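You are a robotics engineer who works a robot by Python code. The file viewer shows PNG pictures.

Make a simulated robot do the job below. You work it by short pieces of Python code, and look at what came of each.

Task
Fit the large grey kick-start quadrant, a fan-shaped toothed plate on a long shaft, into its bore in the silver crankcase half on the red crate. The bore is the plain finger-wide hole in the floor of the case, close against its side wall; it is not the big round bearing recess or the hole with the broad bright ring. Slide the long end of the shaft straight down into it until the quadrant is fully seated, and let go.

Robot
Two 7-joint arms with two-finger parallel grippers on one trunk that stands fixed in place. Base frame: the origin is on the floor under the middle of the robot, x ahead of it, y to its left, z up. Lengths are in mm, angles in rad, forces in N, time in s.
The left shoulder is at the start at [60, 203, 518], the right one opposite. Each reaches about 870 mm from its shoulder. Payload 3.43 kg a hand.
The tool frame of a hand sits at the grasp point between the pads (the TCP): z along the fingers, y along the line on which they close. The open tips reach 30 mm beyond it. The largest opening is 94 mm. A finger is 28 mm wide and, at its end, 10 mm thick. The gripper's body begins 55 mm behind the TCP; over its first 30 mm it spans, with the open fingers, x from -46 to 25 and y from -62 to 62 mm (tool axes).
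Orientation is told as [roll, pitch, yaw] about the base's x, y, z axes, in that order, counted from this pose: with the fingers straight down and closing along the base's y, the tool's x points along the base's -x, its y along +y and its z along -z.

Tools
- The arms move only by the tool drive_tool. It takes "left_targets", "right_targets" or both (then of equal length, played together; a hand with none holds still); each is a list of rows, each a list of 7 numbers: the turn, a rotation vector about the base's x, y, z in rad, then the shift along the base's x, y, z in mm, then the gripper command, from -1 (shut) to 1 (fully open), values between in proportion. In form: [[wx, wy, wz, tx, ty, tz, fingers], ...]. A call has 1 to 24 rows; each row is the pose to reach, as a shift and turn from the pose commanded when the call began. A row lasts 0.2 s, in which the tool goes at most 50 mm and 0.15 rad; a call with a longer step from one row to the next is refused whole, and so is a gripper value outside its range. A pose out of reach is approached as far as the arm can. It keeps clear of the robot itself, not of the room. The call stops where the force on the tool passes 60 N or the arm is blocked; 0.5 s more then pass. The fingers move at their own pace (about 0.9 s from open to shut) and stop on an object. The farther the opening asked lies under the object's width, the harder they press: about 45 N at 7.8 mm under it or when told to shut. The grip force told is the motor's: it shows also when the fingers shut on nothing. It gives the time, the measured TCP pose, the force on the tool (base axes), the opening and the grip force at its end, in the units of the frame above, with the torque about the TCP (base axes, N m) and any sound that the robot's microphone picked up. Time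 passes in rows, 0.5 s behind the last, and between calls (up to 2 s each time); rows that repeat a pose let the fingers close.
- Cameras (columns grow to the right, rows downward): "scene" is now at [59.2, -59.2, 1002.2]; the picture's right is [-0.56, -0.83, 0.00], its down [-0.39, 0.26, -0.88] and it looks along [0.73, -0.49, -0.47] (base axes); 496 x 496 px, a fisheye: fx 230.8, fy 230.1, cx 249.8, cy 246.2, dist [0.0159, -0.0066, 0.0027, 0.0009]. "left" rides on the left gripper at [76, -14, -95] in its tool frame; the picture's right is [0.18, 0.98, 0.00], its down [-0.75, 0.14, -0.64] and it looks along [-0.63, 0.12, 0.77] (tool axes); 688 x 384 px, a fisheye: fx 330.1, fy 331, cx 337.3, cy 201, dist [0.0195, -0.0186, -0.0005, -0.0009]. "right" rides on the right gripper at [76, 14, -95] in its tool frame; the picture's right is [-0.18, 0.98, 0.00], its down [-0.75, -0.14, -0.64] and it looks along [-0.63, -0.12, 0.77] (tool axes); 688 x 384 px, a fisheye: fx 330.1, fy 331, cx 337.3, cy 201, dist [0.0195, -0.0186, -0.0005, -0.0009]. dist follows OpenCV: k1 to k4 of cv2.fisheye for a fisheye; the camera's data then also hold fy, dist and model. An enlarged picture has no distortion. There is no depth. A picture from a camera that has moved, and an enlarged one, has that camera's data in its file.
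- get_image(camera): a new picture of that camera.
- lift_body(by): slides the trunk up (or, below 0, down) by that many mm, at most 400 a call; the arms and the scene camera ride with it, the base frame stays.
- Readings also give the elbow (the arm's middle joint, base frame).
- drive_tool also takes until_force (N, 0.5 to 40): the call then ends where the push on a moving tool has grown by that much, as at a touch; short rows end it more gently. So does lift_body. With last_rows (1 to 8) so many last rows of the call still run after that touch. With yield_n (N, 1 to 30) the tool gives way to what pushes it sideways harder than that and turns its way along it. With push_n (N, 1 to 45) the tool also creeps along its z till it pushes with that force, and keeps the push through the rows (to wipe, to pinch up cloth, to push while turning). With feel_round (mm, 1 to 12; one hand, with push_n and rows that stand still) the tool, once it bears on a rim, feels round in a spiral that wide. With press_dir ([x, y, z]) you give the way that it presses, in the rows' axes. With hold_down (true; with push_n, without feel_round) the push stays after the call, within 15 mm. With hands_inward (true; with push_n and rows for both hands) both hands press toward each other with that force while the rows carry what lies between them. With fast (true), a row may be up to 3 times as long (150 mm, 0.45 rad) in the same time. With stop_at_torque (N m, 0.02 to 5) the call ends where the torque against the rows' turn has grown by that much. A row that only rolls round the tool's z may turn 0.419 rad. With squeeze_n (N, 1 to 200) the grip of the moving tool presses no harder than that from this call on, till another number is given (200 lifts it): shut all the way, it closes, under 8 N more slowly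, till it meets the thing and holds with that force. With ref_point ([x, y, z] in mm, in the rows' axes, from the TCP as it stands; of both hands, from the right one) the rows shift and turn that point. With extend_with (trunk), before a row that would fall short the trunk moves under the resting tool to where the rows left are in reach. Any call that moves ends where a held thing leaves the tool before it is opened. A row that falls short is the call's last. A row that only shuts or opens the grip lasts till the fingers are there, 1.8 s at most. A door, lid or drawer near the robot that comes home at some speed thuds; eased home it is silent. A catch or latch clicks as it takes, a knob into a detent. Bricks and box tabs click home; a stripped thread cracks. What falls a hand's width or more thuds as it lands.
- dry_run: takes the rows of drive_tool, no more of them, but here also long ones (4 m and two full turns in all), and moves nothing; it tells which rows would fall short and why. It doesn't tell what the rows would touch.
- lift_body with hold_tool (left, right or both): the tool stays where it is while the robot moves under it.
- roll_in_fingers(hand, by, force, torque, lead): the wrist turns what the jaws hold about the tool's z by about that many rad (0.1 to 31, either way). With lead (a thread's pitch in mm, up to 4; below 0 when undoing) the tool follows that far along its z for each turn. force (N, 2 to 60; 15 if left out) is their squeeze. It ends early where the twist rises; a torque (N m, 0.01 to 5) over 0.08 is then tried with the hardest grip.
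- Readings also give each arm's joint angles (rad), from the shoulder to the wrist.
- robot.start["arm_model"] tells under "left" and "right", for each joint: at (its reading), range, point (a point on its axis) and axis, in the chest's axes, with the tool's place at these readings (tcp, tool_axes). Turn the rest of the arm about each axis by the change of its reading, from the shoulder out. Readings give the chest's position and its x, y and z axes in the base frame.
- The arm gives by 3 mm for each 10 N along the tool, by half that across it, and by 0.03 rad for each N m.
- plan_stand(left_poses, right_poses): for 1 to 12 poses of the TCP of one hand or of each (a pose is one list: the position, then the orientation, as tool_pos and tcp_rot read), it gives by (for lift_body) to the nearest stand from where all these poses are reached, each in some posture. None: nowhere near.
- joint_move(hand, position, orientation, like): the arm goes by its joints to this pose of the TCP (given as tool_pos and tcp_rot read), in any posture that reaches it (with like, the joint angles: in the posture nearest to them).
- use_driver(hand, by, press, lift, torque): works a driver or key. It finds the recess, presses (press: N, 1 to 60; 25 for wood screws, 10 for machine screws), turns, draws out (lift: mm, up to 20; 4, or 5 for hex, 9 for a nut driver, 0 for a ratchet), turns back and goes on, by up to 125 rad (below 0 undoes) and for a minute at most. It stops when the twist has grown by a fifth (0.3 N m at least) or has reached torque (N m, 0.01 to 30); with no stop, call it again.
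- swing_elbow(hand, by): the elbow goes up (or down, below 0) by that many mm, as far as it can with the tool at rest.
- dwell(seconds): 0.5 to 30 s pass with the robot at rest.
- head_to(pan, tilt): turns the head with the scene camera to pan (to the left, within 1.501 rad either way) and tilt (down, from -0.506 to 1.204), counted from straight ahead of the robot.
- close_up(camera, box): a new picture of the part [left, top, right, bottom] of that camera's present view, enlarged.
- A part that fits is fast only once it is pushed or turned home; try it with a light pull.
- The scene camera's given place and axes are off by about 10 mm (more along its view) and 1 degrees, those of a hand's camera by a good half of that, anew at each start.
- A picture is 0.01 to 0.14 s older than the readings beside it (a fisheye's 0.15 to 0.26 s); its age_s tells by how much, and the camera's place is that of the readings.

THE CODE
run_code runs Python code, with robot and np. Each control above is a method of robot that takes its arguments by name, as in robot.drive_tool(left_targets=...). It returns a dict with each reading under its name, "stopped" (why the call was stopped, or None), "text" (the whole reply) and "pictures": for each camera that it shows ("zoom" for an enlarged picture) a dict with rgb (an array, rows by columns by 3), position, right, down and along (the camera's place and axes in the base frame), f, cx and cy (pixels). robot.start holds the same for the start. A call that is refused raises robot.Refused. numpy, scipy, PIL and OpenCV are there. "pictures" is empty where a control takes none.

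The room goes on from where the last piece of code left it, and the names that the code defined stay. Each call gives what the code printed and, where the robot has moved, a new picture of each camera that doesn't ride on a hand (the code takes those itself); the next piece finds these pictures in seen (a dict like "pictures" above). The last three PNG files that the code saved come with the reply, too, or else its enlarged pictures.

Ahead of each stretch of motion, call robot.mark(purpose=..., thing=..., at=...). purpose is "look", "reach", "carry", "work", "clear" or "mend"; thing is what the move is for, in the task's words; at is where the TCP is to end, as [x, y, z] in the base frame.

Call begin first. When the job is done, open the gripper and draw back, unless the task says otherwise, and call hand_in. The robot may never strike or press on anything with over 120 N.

Request:
begin()

```text
The code runs in /workdir/runs/start0.
t: 0.0
left_tool_pos: [529.5, 59.3, 438.3]
left_tcp_rot: [-0.001, 0.0, 0.0]
left_contact_force: [0.1, -0.5, 0.1]
left_torque: [0.02, -0.03, -0.02]
left_width: 94.0
left_grip_force: 0.1
left_joint angles: [-0.483, 0.656, -0.169, 1.632, -0.271, 0.997, 0.506]
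left_elbow: [274.2, 188.8, 787.0]
right_tool_pos: [464.4, -334.4, 444.7]
right_tcp_rot: [0.0, -0.001, 0.001]
right_contact_force: [0.1, -1.6, 0.0]
right_torque: [-0.02, -0.01, 0.03]
right_width: 94.2
right_grip_force: 0.1
right_joint angles: [-0.044, 0.281, -0.278, 1.901, -0.337, 0.918, -0.021]
right_elbow: [190.9, -315.3, 816.3]
trunk travel left (down, up): [-73.0, 177.0]
chest position: [1.7, -0.9, 516.9]
chest axes: [[1.0, 0.0, -0.0026], [0.0, 1.0, 0.0008], [0.0026, -0.0008, 1.0]]
head pan, tilt: [-0.593, 0.49]
at 0 s; pictures: scene
```

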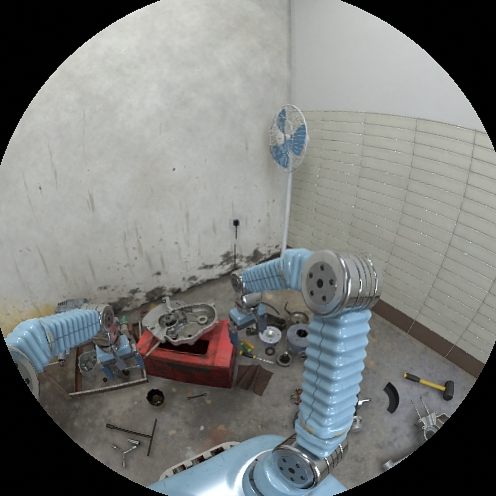

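```python
from PIL import Image
import json
print({k:(v if k not in('pictures','text') else '') for k,v in robot.start.items()})
def save(p,name,scale=1):
    im=Image.fromarray(np.array(p['rgb']).astype(np.uint8))
    if scale!=1: im=im.resize((int(im.width*scale),int(im.height*scale)),Image.LANCZOS)
    im.save(name)
def info(p): return {k:(np.round(v,4).tolist() if not isinstance(v,str) else v) for k,v in p.items() if k!='rgb'}
r=robot.close_up(camera='scene',box=[120,270,260,410]); z1=r['pictures']['zoom']; print(info(z1), z1['rgb'].shape); save(z1,'a.png')
L0=robot.get_image(camera='left')['pictures']['left']; save(L0,'b.png',1.5); print(info(L0))
R0=robot.get_image(camera='right')['pictures']['right']; save(R0,'c.png',1.5); print(info(R0))
```

```text
{'stopped': None, 'text': '', 't': 0.0, 'left_tool_pos': [529.5, 59.3, 438.3], 'left_tcp_rot': [-0.001, 0.0, 0.0], 'left_contact_force': [0.1, -0.5, 0.1], 'left_torque': [0.02, -0.03, -0.02], 'left_width': 94.0, 'left_grip_force': 0.1, 'left_joint angles': [-0.483, 0.656, -0.169, 1.632, -0.271, 0.997, 0.506], 'left_elbow': [274.2, 188.8, 787.0], 'right_tool_pos': [464.4, -334.4, 444.7], 'right_tcp_rot': [0.0, -0.001, 0.001], 'right_contact_force': [0.1, -1.6, 0.0], 'right_torque': [-0.02, -0.01, 0.03], 'right_width': 94.2, 'right_grip_force': 0.1, 'right_joint angles': [-0.044, 0.281, -0.278, 1.901, -0.337, 0.918, -0.021], 'right_elbow': [190.9, -315.3, 816.3], 'trunk travel left (down, up)': [-73.0, 177.0], 'chest position': [1.7, -0.9, 516.9], 'chest axes': [[1.0, 0.0, -0.0026], [0.0, 1.0, 0.0008], [0.0026, -0.0008, 1.0]], 'head pan, tilt': [-0.593, 0.49], 'pictures': '', 'arm_model': {'left': {'at': [-0.48311, 0.65694, -0.1693, 1.63153, -0.2707, 0.99623, 0.50562], 'range': [[-2.25147, 2.25147], [-1.46608, 2.05949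], [-2.56563, 2.56563], [0.03491, 2.56563], [-2.86234, 2.86234], [-2.00713, 2.00713], [-3.00197, 3.00197]], 'point': [[59.1, 147.6, -151.0], [58.7, 203.2, 1.1], [114.1, 203.8, 87.8], [271.7, 190.3, 272.3], [367.7, 148.4, 247.2], [526.4, 60.7, 130.8], [526.7, 60.7, 60.8]], 'axis': [[-0.0024, 0.3437, 0.9391], [0.4654, 0.8316, -0.3032], [-0.5386, -0.0057, -0.8426], [0.3404, 0.9132, -0.2238], [-0.7366, 0.407, 0.5401], [0.4843, 0.8749, 0.0013], [-0.0042, 0.0008, 1.0]], 'slides': [False, False, False, False, False, False, False], 'tcp': [527.2, 60.5, -74.2], 'tool_axes': [[-1.0, -0.0001, -0.0042], [-0.0001, 1.0, -0.0008], [0.0042, -0.0008, -1.0]]}, 'right': {'at': [-0.04416, 0.28065, -0.27751, 1.90119, -0.33615, 0.91752, -0.02164], 'range': [[-2.25147, 2.25147], [-1.46608, 2.05949], [-2.56563, 2.56563], [0.03491, 2.56563], [-2.86234, 2.86234], [-2.00713, 2.00713], [-3.00197, 3.00197]], 'point': [[59.1, -147.0, -150.7], [58.7, -202.4, 1.4], [86.9, -235.0, 94.9], [187.0, -315.9, 301.0], [288.3, -330.2, 267.2], [459.9, -334.1, 137.0], [460.2, -334.1, 67.0]], 'axis': [[0.0024, 0.3421, -0.9397], [-0.045, 0.9387, 0.3417], [0.2744, -0.3173, 0.9078], [0.2199, 0.9397, 0.262], [0.7965, -0.0179, -0.6044], [0.0218, 0.9998, -0.0008], [0.0043, -0.0009, -1.0]], 'slides': [False, False, False, False, False, False, False], 'tcp': [460.8, -334.3, -68.0], 'tool_axes': [[-1.0, 0.0002, -0.0043], [0.0002, 1.0, -0.0009], [0.0043, -0.0009, -1.0]]}}}
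{'position': [59.2, -59.2, 1002.2], 'right': [-0.5585, -0.8295, 0.0007], 'down': [-0.3924, 0.2634, -0.8813], 'along': [0.7308, -0.4925, -0.4726], 'f': 563.4, 'cx': 451.9, 'cy': -58.7, 'age_s': 0.238} (496, 496, 3)
{'position': [452.5, 44.6, 534.4], 'right': [-0.1845, 0.9829, 0.0006], 'down': [0.7545, 0.1412, 0.641], 'along': [0.6299, 0.1187, -0.7675], 'f': 330.1, 'cx': 337.3, 'cy': 201.0, 'fy': 331.0, 'dist': [0.0195, -0.0186, -0.0005, -0.0009], 'model': 'fisheye', 'age_s': 0.215}
{'position': [387.4, -319.7, 540.7], 'right': [0.183, 0.9831, 0.0005], 'down': [0.7539, -0.1407, 0.6418], 'along': [0.631, -0.117, -0.7669], 'f': 330.1, 'cx': 337.3, 'cy': 201.0, 'fy': 331.0, 'dist': [0.0195, -0.0186, -0.0005, -0.0009], 'model': 'fisheye', 'age_s': 0.255}
at 0 s; pictures: a.png, b.png, c.png
```

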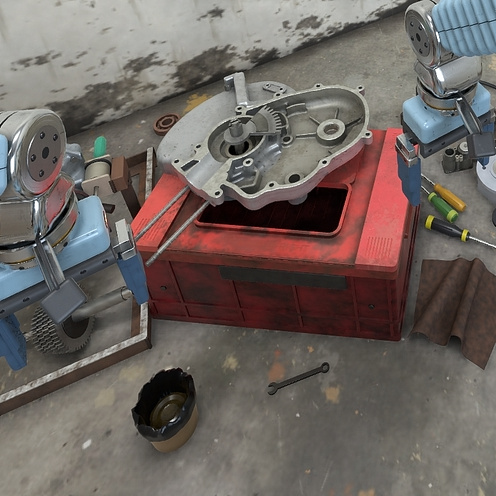

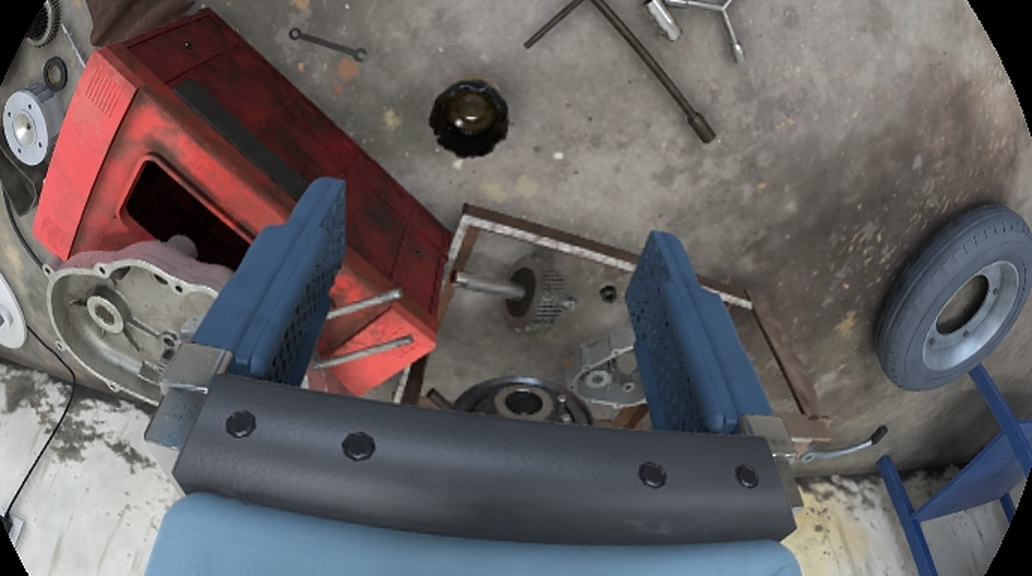

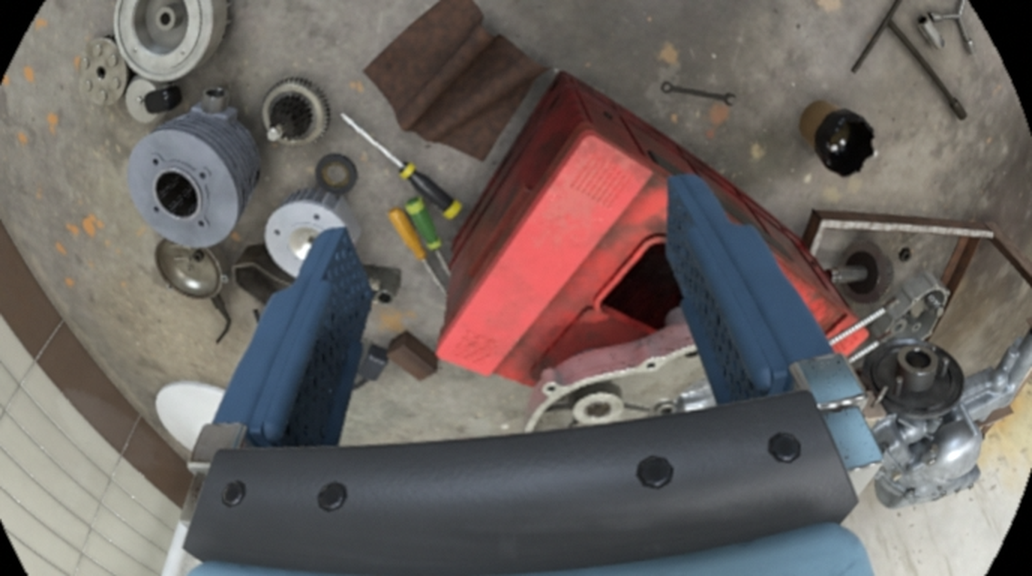

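```python
r=robot.close_up(camera='scene',box=[140,285,225,360]); z2=r['pictures']['zoom']; print(info(z2), z2['rgb'].shape); save(z2,'a.png',2)
r=robot.close_up(camera='scene',box=[155,295,200,340]); z3=r['pictures']['zoom']; print(info(z3), z3['rgb'].shape); save(z3,'b.png',2)
r=robot.close_up(camera='scene',box=[50,290,170,410]); z4=r['pictures']['zoom']; print(info(z4), z4['rgb'].shape); save(z4,'c.png',2)
```

```text
{'position': [59.2, -59.2, 1002.2], 'right': [-0.5585, -0.8295, 0.0007], 'down': [-0.3924, 0.2634, -0.8813], 'along': [0.7308, -0.4925, -0.4726], 'f': 1093.1, 'cx': 614.8, 'cy': -165.4, 'age_s': 0.238} (496, 496, 3)
{'position': [59.2, -59.2, 1002.2], 'right': [-0.5585, -0.8295, 0.0007], 'down': [-0.3924, 0.2634, -0.8813], 'along': [0.7308, -0.4925, -0.4726], 'f': 1850.3, 'cx': 879.8, 'cy': -377.5, 'age_s': 0.238} (496, 496, 3)
{'position': [59.2, -59.2, 1002.2], 'right': [-0.5585, -0.8295, 0.0007], 'down': [-0.3924, 0.2634, -0.8813], 'along': [0.7308, -0.4925, -0.4726], 'f': 426.1, 'cx': 650.8, 'cy': -62.5, 'age_s': 0.238} (496, 496, 3)
at 0 s; pictures: a.png, b.png, c.png
```

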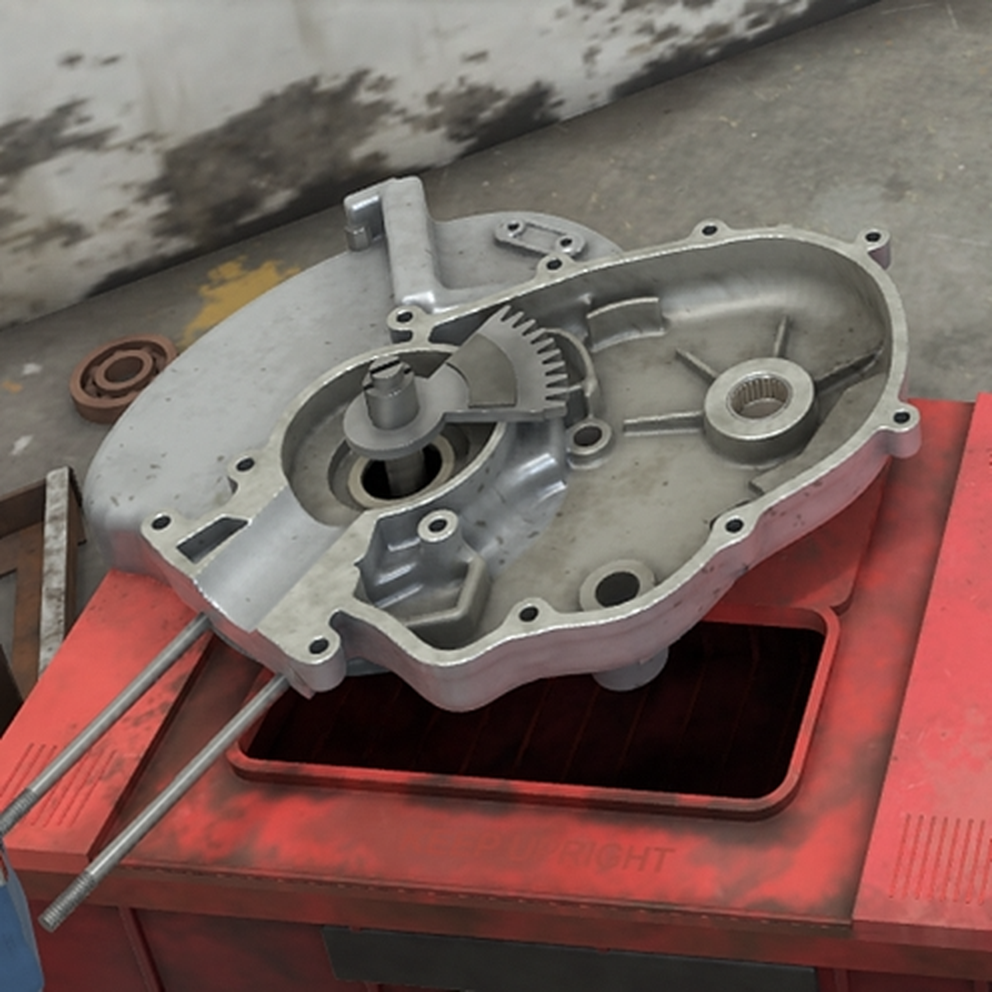

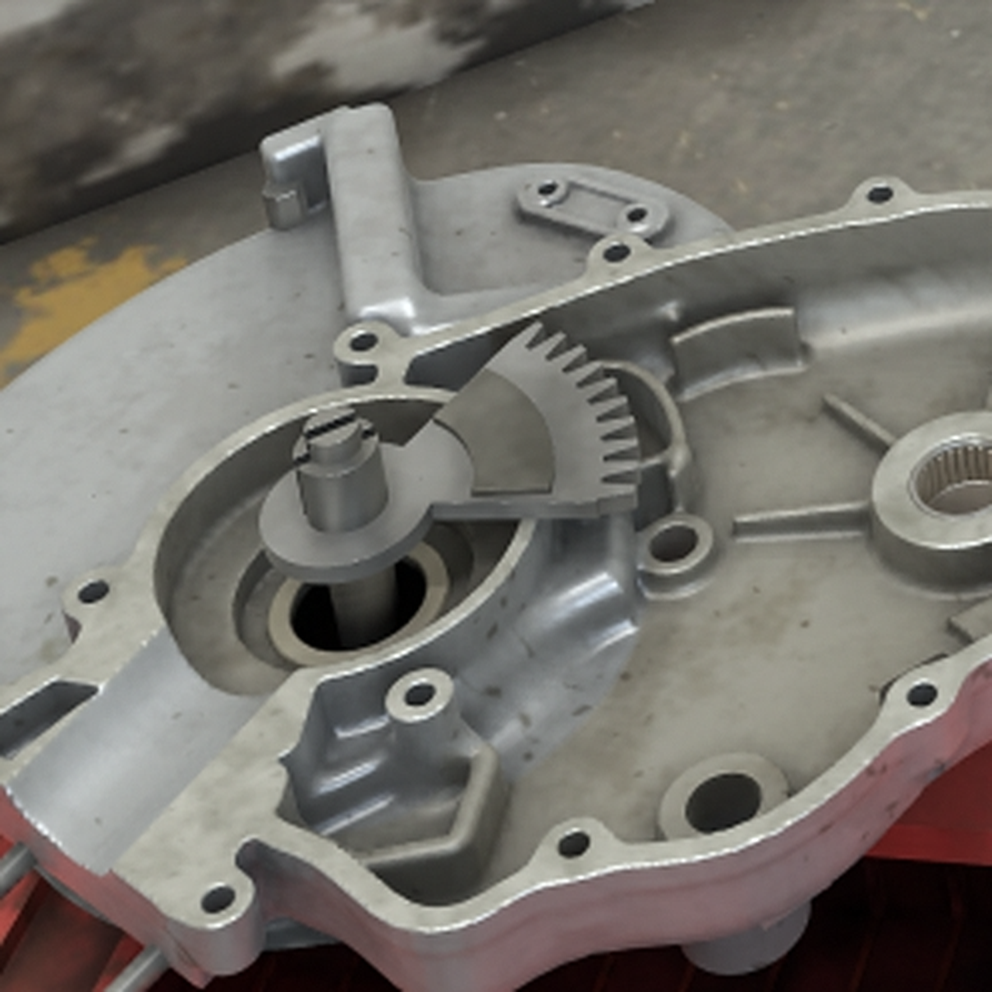

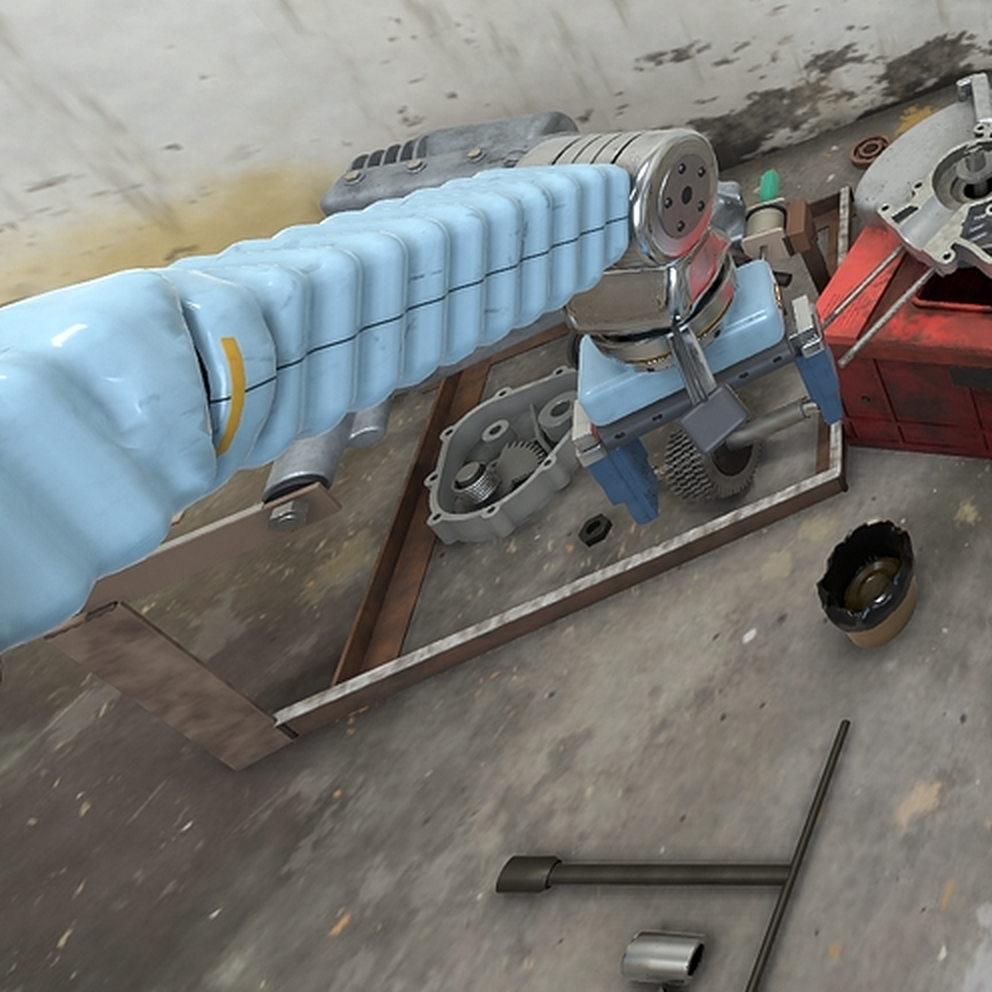

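```python
r=robot.close_up(camera='left',box=[20,140,170,290]); l1=r['pictures']['zoom']; print(info(l1), l1['rgb'].shape); save(l1,'a.png',2)
r=robot.close_up(camera='right',box=[340,190,490,300]); r1=r['pictures']['zoom']; print(info(r1), r1['rgb'].shape); save(r1,'b.png',2)
r=robot.close_up(camera='left',box=[190,160,310,280]); l2=r['pictures']['zoom']; print(info(l2), l2['rgb'].shape); save(l2,'c.png',2)
```

```text
{'position': [452.5, 44.6, 534.4], 'right': [-0.1845, 0.9829, 0.0006], 'down': [0.7545, 0.1412, 0.641], 'along': [0.6299, 0.1187, -0.7675], 'f': 730.5, 'cx': 1091.9, 'cy': 293.3, 'age_s': 0.215} (688, 688, 3)
{'position': [387.4, -319.7, 540.7], 'right': [0.183, 0.9831, 0.0005], 'down': [0.7539, -0.1407, 0.6418], 'along': [0.631, -0.117, -0.7669], 'f': 1361.6, 'cx': -11.1, 'cy': 142.2, 'age_s': 0.255} (688, 688, 3)
{'position': [452.5, 44.6, 534.4], 'right': [-0.1845, 0.9829, 0.0006], 'down': [0.7545, 0.1412, 0.641], 'along': [0.6299, 0.1187, -0.7675], 'f': 1705.4, 'cx': 829.5, 'cy': 235.6, 'age_s': 0.215} (688, 688, 3)
at 0 s; pictures: a.png, b.png, c.png
```

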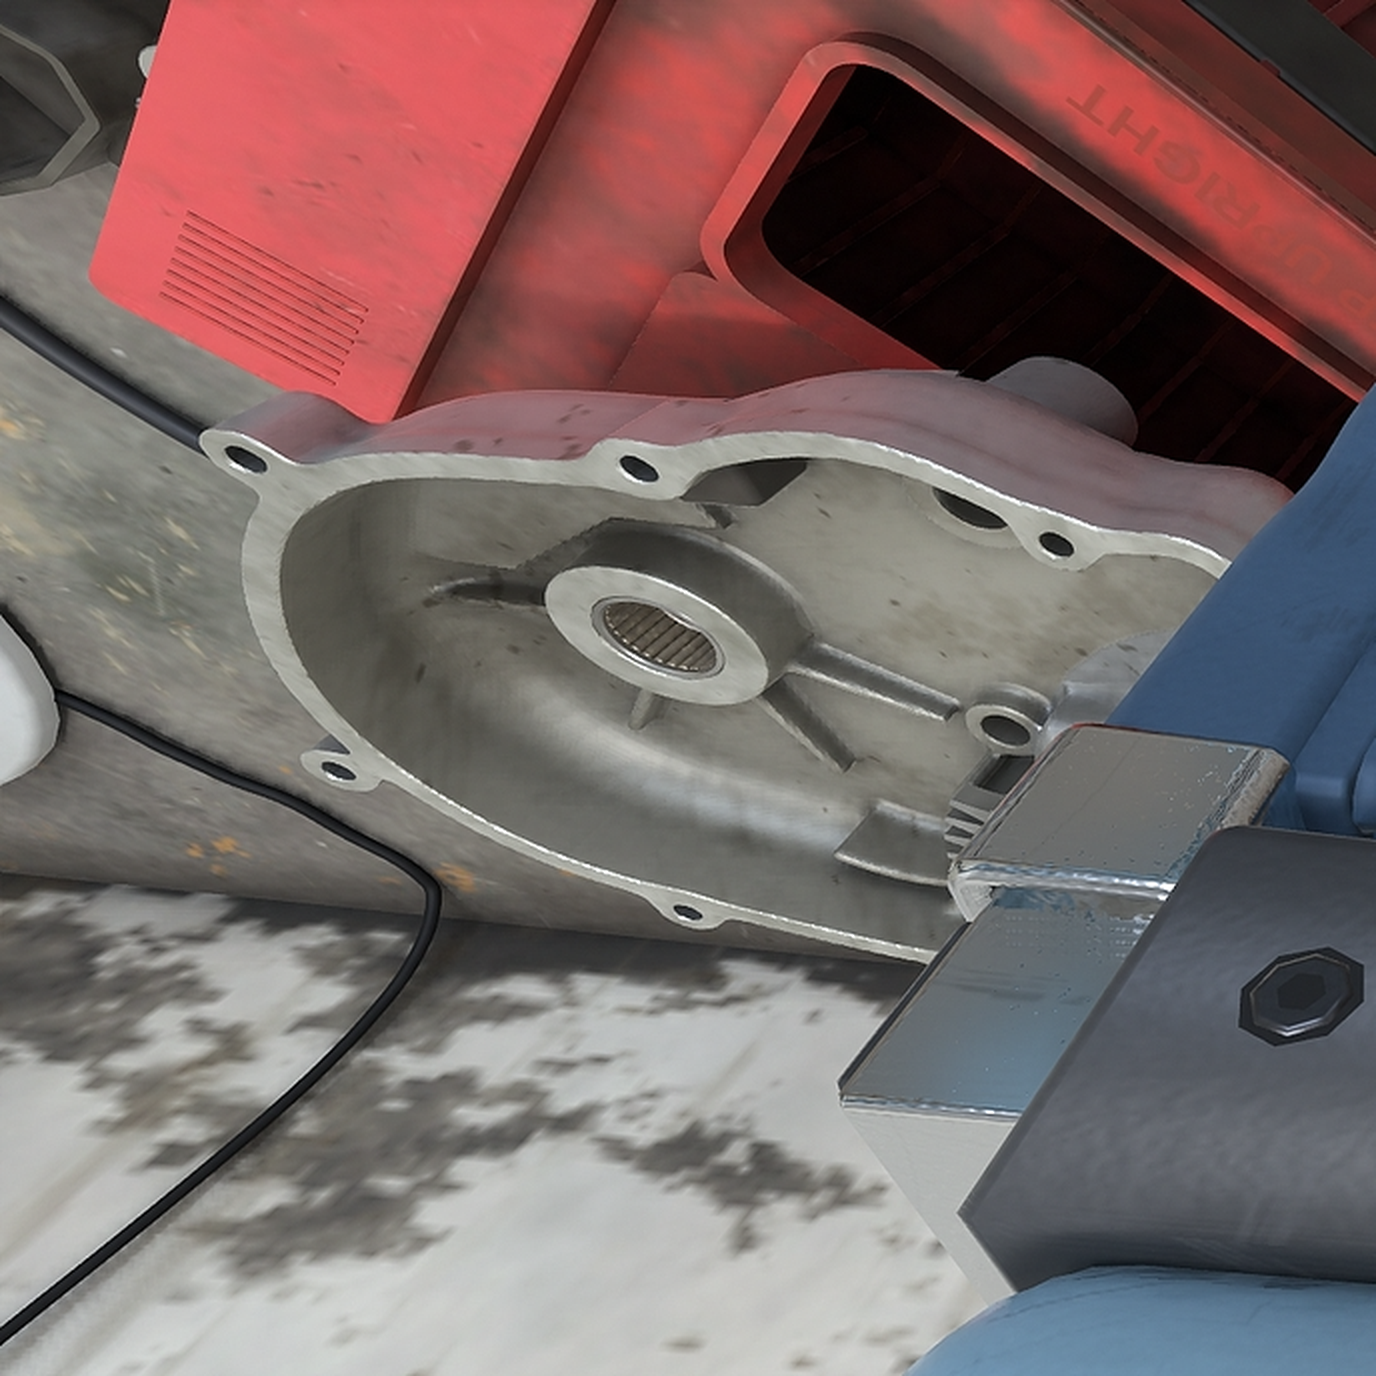

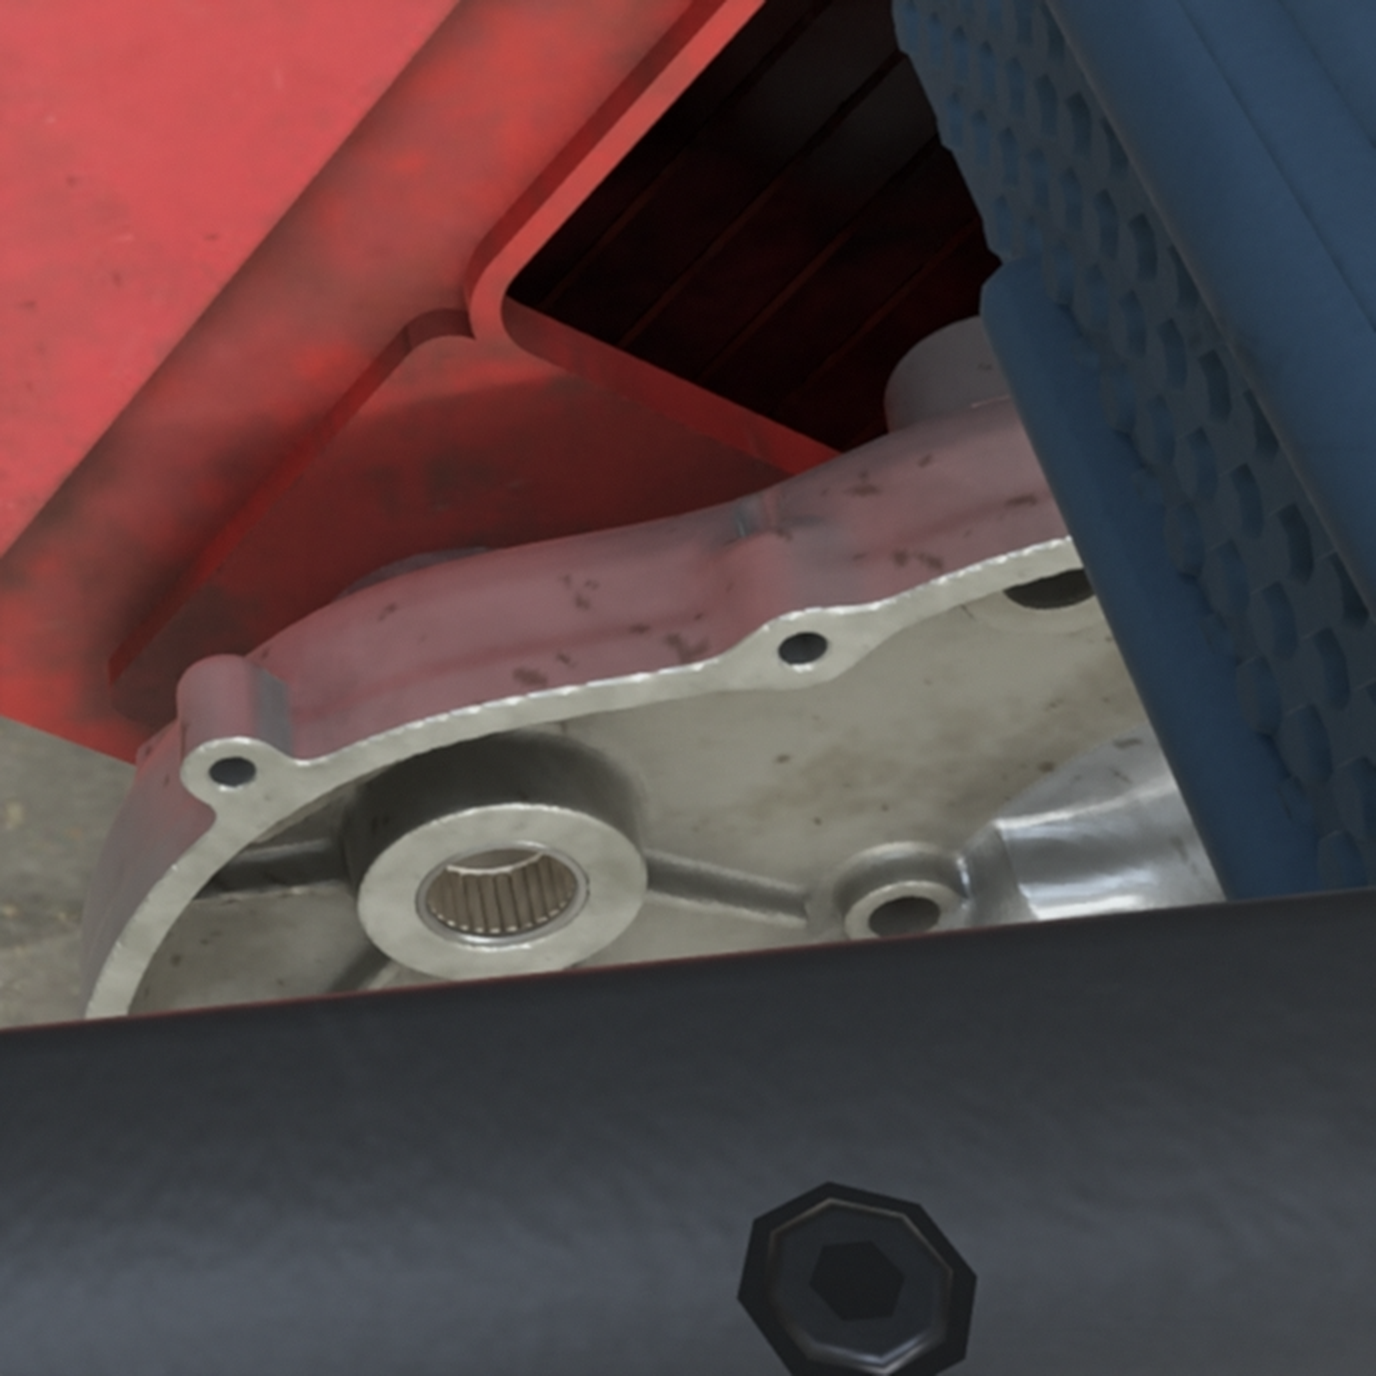

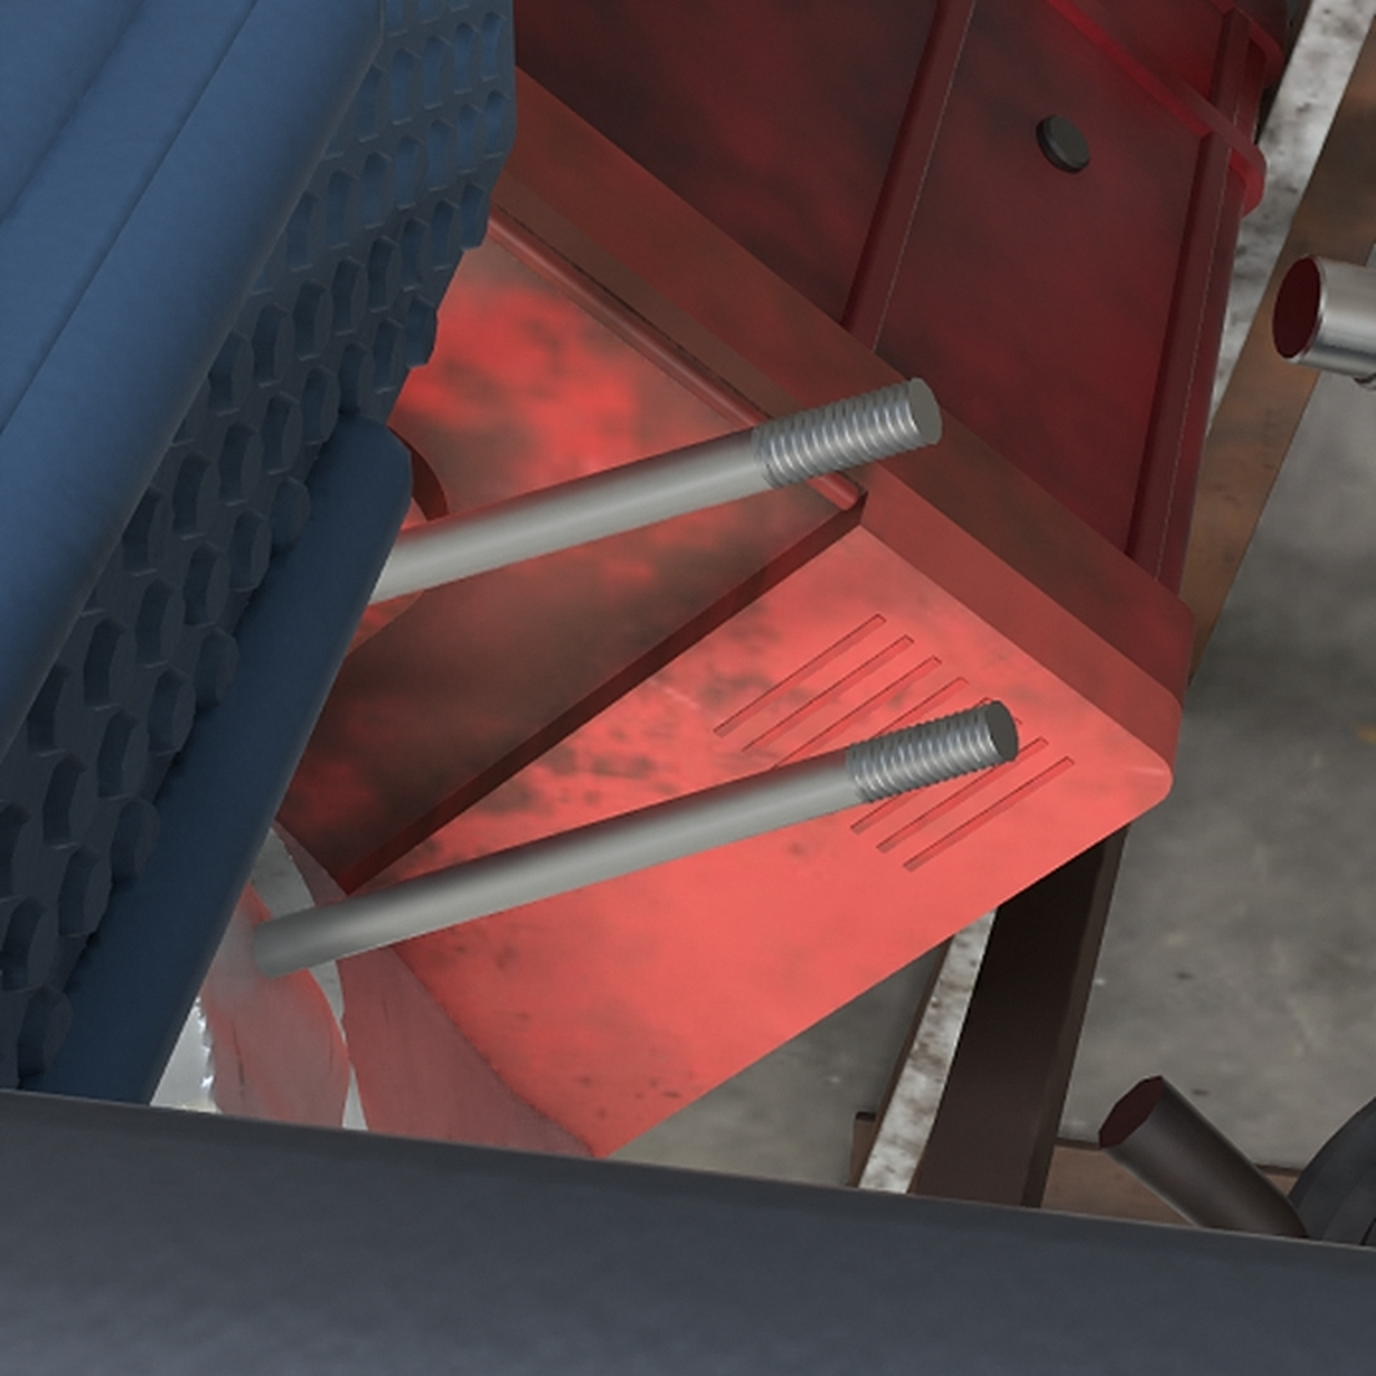

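```python
import cv2
from scipy.spatial.transform import Rotation as Rot
from scipy.optimize import least_squares
np.set_printoptions(suppress=True,precision=2,linewidth=160)
def camR(p): 
    M=np.array([p['right'],p['down'],p['along']],float).T
    U,S,Vt=np.linalg.svd(M); return U@Vt
def ncam(p,uv,s=2):
    u=(uv[0]+0.5)/s-0.5; v=(uv[1]+0.5)/s-0.5
    if 'dist' in p:
        K=np.array([[p['f'],0,p['cx']],[0,p['fy'],p['cy']],[0,0,1.]])
        xy=cv2.fisheye.undistortPoints(np.array([[[u,v]]],float),K,np.array(p['dist'],float))[0,0]
    else: xy=[(u-p['cx'])/p['f'],(v-p['cy'])/p['f']]
    d=np.array([xy[0],xy[1],1.]); return d/np.linalg.norm(d)
def ray(p,uv,s=2): return np.array(p['position'],float), camR(p)@ncam(p,uv,s)
def tri(rays):
    A=np.zeros((3,3));b=np.zeros(3)
    for o,d in rays:
        M=np.eye(3)-np.outer(d,d);A+=M;b+=M@o
    X=np.linalg.solve(A,b)
    return X,[round(float(np.linalg.norm(np.cross(X-o,d))),1) for o,d in rays]
def onz(p,uv,z,s=2):
    o,d=ray(p,uv,s); return o+d*(z-o[2])/d[2]
def proj(p,X,s=2):
    c=camR(p).T@(np.array(X,float)-np.array(p['position']))
    if 'dist' in p:
        r=np.hypot(c[0],c[1]); th=np.arctan2(r,c[2]); k=p['dist']; td=th*(1+k[0]*th**2+k[1]*th**4+k[2]*th**6+k[3]*th**8)
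        u=p['f']*td*c[0]/r+p['cx']; v=p['fy']*td*c[1]/r+p['cy']
    else: u=p['f']*c[0]/c[2]+p['cx']; v=p['f']*c[1]/c[2]+p['cy']
    return np.array([(u+0.5)*s-0.5,(v+0.5)*s-0.5])
obs={'H1':[(z2,(900,416)),(l1,(246,459)),(r1,(232,771))],
'H2':[(z2,(734,526)),(l1,(639,468)),(r1,(802,648))],
'H3':[(z2,(528,613)),(l1,(1056,544))],
'H4':[(z2,(873,237)),(l1,(338,770))],
'H5':[(z2,(709,230)),(l1,(687,912))],
'ring':[(z2,(760,394)),(l1,(657,636)),(r1,(502,892))],
'small':[(z2,(588,435)),(l1,(1003,729)),(r1,(904,915))],
'stud':[(z2,(50,921)),(l2,(925,410))]}
for k,v in obs.items():
    print(k,*tri([ray(p,uv) for p,uv in v]), tri([ray(p,uv) for p,uv in v[1:]]) if len(v)>2 else '')
```

```text
H1 [ 708.19 -332.6   270.84] [10.6, 3.2, 8.1] (array([ 712.73, -340.7 ,  269.29]), [0.2, 0.2])
H2 [ 695.46 -249.4   270.31] [10.5, 4.0, 7.2] (array([ 698.67, -255.66,  270.59]), [0.5, 0.5])
H3 [ 679.81 -152.8   291.88] [2.8, 2.8] 
H4 [ 796.69 -354.14  285.63] [1.2, 1.2] 
H5 [ 838.61 -291.08  289.27] [0.3, 0.3] 
ring [ 772.25 -293.33  250.66] [10.8, 3.6, 7.8] (array([ 776.55, -300.7 ,  249.42]), [0.3, 0.3])
small [ 802.59 -223.49  241.84] [12.0, 4.7, 7.9] (array([ 806.62, -230.43,  241.59]), [0.3, 0.3])
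stud [639.31  16.76 306.38] [3.9, 3.9]
at 0 s; pictures: none, as the robot has not moved
```

```python
cams0={'s':z2,'l':l1,'r':r1}
def corr(p,c):
    q=dict(p); R=camR(p); R2=R@Rot.from_rotvec(c[:3]).as_matrix()
    q['position']=np.array(p['position'])+R@np.array(c[3:6]); q['right'],q['down'],q['along']=R2.T
    return q
def which(p): return 's' if p['position'][2]>900 else ('l' if p['position'][1]>0 else 'r')
names=list(obs)
def res(x):
    C={'s':x[0:6],'l':x[6:12],'r':x[12:18]}; P=x[19:].reshape(-1,3); out=[]
    for i,k in enumerate(names):
        for p,uv in obs[k]:
            out+=list((proj(corr(p,C[which(p)]),P[i])-uv)/1.5)
        if k[0]=='H': out.append((P[i][2]-x[18])/0.3)
    out+=list(x[0:3]/0.012)+list(x[3:6]/[7,7,12])+list(x[6:9]/0.007)+list(x[9:12]/4)+list(x[12:15]/0.007)+list(x[15:18]/4)
    return np.array(out)
x0=np.r_[np.zeros(18),270,np.array([tri([ray(p,uv) for p,uv in obs[k]])[0] for k in names]).ravel()]
S=least_squares(res,x0,x_scale='jac'); x=S.x
print(S.cost,np.round(x[:18].reshape(3,6),4).tolist(),x[18]); 
for k,P in zip(names,x[19:].reshape(-1,3)): print(k,P)
cs=x[:6]; z2c=corr(z2,cs); z3c=corr(z3,cs); l1c=corr(l1,x[6:12]); r1c=corr(r1,x[12:18]); zr=x[18]
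def ortho(p,z,x0=620,x1=920,y0=-380,y1=-30,k=3,grid=20):
    xs=np.arange(x1,x0,-1/k); ys=np.arange(y1,y0,-1/k)
    X,Y=np.meshgrid(xs,ys,indexing='ij'); W=np.stack([X,Y,np.full_like(X,z)],-1)-np.array(p['position'])
    c=W@camR(p); u=p['f']*c[...,0]/c[...,2]+p['cx']; v=p['f']*c[...,1]/c[...,2]+p['cy']
    im=cv2.remap(np.array(p['rgb']).astype(np.uint8),u.astype(np.float32),v.astype(np.float32),cv2.INTER_CUBIC)
    ov=im.copy()
    for gx in range(int(np.ceil(x0/grid))*grid,int(x1),grid):
        r_=int((x1-gx)*k); cv2.line(ov,(0,r_),(im.shape[1],r_),(0,255,255),1); cv2.putText(im,str(gx),(2,r_-2),0,0.4,(255,255,0),1);cv2.putText(ov,str(gx),(2,r_-2),0,0.4,(255,255,0),1)
    for gy in range(int(np.ceil(y0/grid))*grid,int(y1),grid):
        c_=int((y1-gy)*k); cv2.line(ov,(c_,0),(c_,im.shape[0]),(0,255,255),1); cv2.putText(im,str(gy),(c_+2,12),0,0.4,(255,255,0),1);cv2.putText(ov,str(gy),(c_+2,12),0,0.4,(255,255,0),1)
    return cv2.addWeighted(im,0.75,ov,0.25,0)
Image.fromarray(ortho(z2c,zr)).save('a.png')
for z in (225,230,235,240): print(z,onz(z2c,(617,590),z),onz(l1c,(970,505),z),onz(r1c,(1055,580),z))
Image.fromarray(ortho(z2c,zr-38)).save('b.png')
```

```text
5.318669296310695 [[0.0039, 0.0137, 0.0033, -0.0972, -5.4726, 4.4901], [0.003, -0.001, -0.0003, 0.0324, 0.2006, -1.5891], [-0.0046, -0.0004, -0.006, 0.7617, -2.0115, 1.8213]] 271.76095567833323
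H1 [ 709.56 -339.48  271.63]
H2 [ 696.16 -255.6   271.88]
H3 [ 702.13 -171.97  271.75]
H4 [ 817.37 -379.57  271.76]
H5 [ 865.99 -316.82  271.78]
ring [ 773.41 -299.93  251.46]
small [ 803.46 -230.12  243.11]
stud [699.41   7.73 239.78]
225 [ 732.66 -213.87  225.  ] [ 736.63 -228.67  225.  ] [ 741.23 -203.49  225.  ]
230 [ 728.38 -212.9   230.  ] [ 732.04 -224.27  230.  ] [ 735.57 -205.33  230.  ]
235 [ 724.09 -211.93  235.  ] [ 727.45 -219.88  235.  ] [ 729.92 -207.17  235.  ]
240 [ 719.81 -210.96  240.  ] [ 722.87 -215.48  240.  ] [ 724.26 -209.02  240.  ]
at 0 s; pictures: a.png, b.png
```

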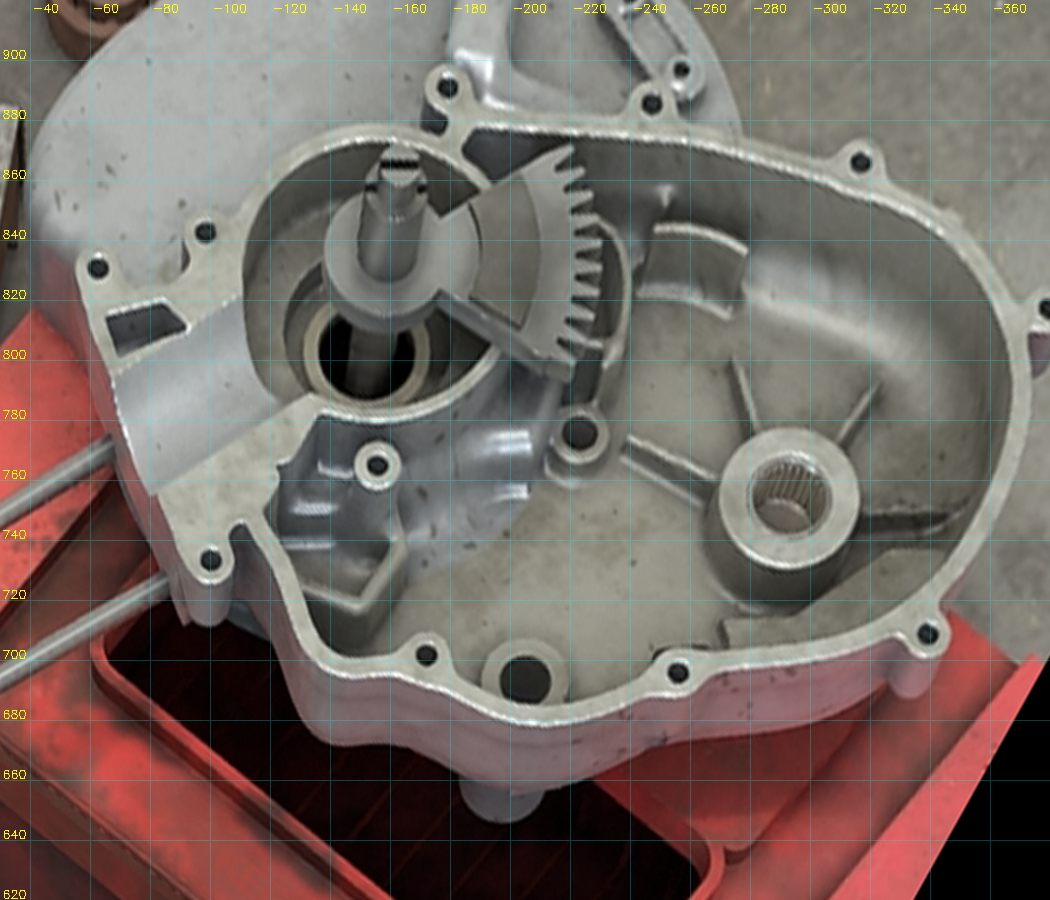

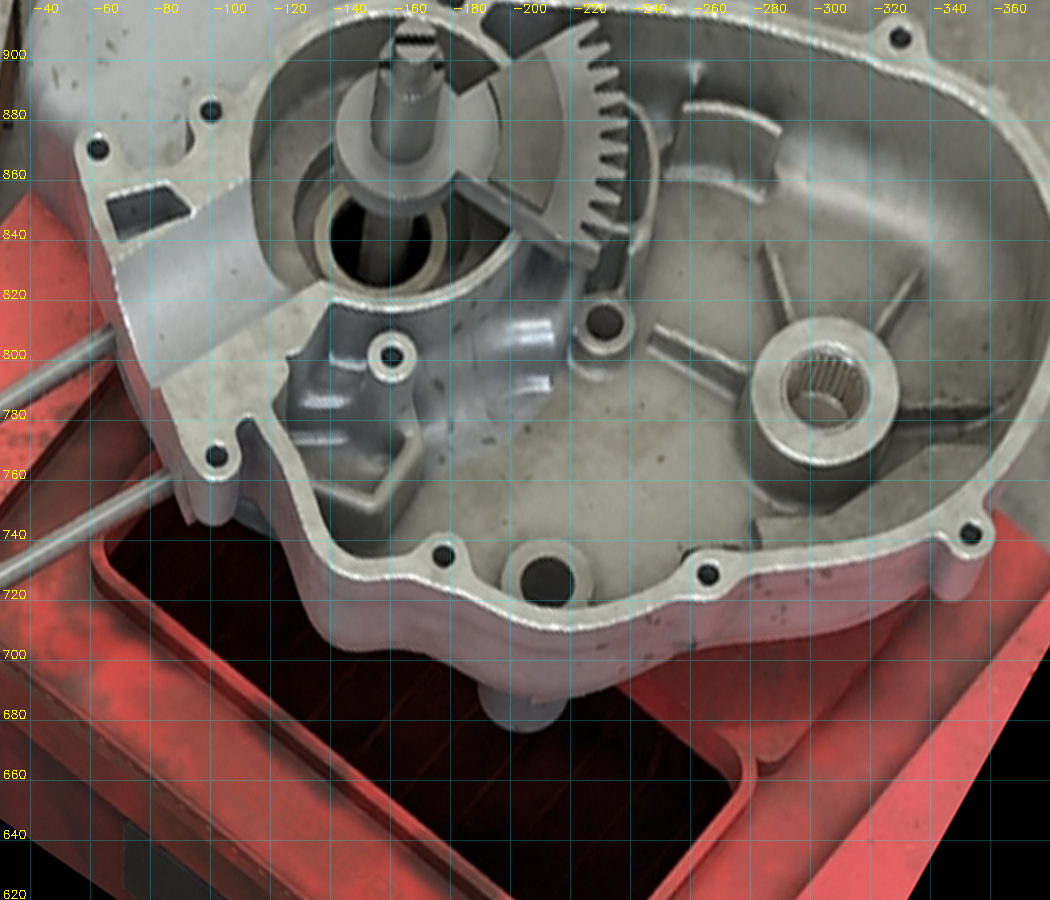

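```python
R_DOWN=np.diag([-1.,1,-1])
def toolR(rpy): return Rot.from_euler('xyz',rpy).as_matrix()@R_DOWN
rf=robot.close_up(camera='right',box=[130,140,290,300])['pictures']['zoom']; save(rf,'a.png',1.5)
T0=np.array(robot.start['right_tool_pos']); Rt0=toolR(robot.start['right_tcp_rot'])
def planeview(p,O,ex,ey,xr,yr,k=8,grid=10):
    a=np.arange(xr[0],xr[1],1/k); b=np.arange(yr[0],yr[1],1/k)
    B,A=np.meshgrid(b,a,indexing='ij'); W=O+A[...,None]*ex+B[...,None]*ey-np.array(p['position'])
    c=W@camR(p); u=p['f']*c[...,0]/c[...,2]+p['cx']; v=p['f']*c[...,1]/c[...,2]+p['cy']
    im=cv2.remap(np.array(p['rgb']).astype(np.uint8),u.astype(np.float32),v.astype(np.float32),cv2.INTER_CUBIC); ov=im.copy()
    for g in range(int(np.ceil(xr[0]/grid))*grid,int(xr[1]),grid):
        c_=int((g-xr[0])*k); cv2.line(ov,(c_,0),(c_,im.shape[0]),(0,255,255),1)
        for I in (im,ov): cv2.putText(I,str(g),(c_+2,12),0,0.4,(255,255,0),1)
    for g in range(int(np.ceil(yr[0]/grid))*grid,int(yr[1]),grid):
        r_=int((g-yr[0])*k); cv2.line(ov,(0,r_),(im.shape[1],r_),(0,255,255),1)
        for I in (im,ov): cv2.putText(I,str(g),(2,r_-2),0,0.4,(255,255,0),1)
    return cv2.addWeighted(im,0.75,ov,0.25,0)
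Image.fromarray(planeview(rf,T0-47*Rt0[:,1],Rt0[:,0],Rt0[:,2],(-40,40),(-60,45))).save('b.png')
sf=robot.close_up(camera='scene',box=[218,280,283,355])['pictures']['zoom']; save(sf,'c.png',2)
def row(pos,rpy,g,P0,R0): return list(Rot.from_matrix(toolR(rpy)@R0.T).as_rotvec())+list(np.array(pos)-P0)+[g]
for yaw in (0,-15,-25):
  for th in (30,34,38,42,46):
    rpy=[0,-np.radians(th),np.radians(yaw)]; R=toolR(rpy); pos=np.array([827,-157,294])-20*R[:,2]
    d=robot.dry_run(right_targets=[row(pos,rpy,0,T0,Rt0)])
    print(yaw,th,pos,d['text'][:300].replace('\n',' | '))
```

```text
0 30 [ 817.   -157.    311.32] every row is in reach
0 34 [ 815.82 -157.    310.58] every row is in reach
0 38 [ 814.69 -157.    309.76] every row is in reach
0 42 [ 813.62 -157.    308.86] every row is in reach
0 46 [ 812.61 -157.    307.89] every row is in reach
-15 30 [ 817.34 -154.41  311.32] every row is in reach
-15 34 [ 816.2  -154.11  310.58] every row is in reach
-15 38 [ 815.11 -153.81  309.76] every row is in reach
-15 42 [ 814.07 -153.54  308.86] every row is in reach
-15 46 [ 813.1  -153.28  307.89] every row is in reach
-25 30 [ 817.94 -152.77  311.32] right hand would fall short: row 1 (row 1: the arm is stretched; short by 8.0 mm and 0.017 rad; no clear posture reaches the last pose from here; it does with the tool turned by [0.14, -0.471, 0.192] rad about the base axes; with extend_with the robot looks for a place from which the rows are in rea
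-25 34 [ 816.86 -152.27  310.58] every row is in reach
-25 38 [ 815.84 -151.8   309.76] every row is in reach
-25 42 [ 814.87 -151.34  308.86] every row is in reach
-25 46 [ 813.96 -150.92  307.89] every row is in reach
at 0 s; pictures: scene, a.png, b.png, c.png
```

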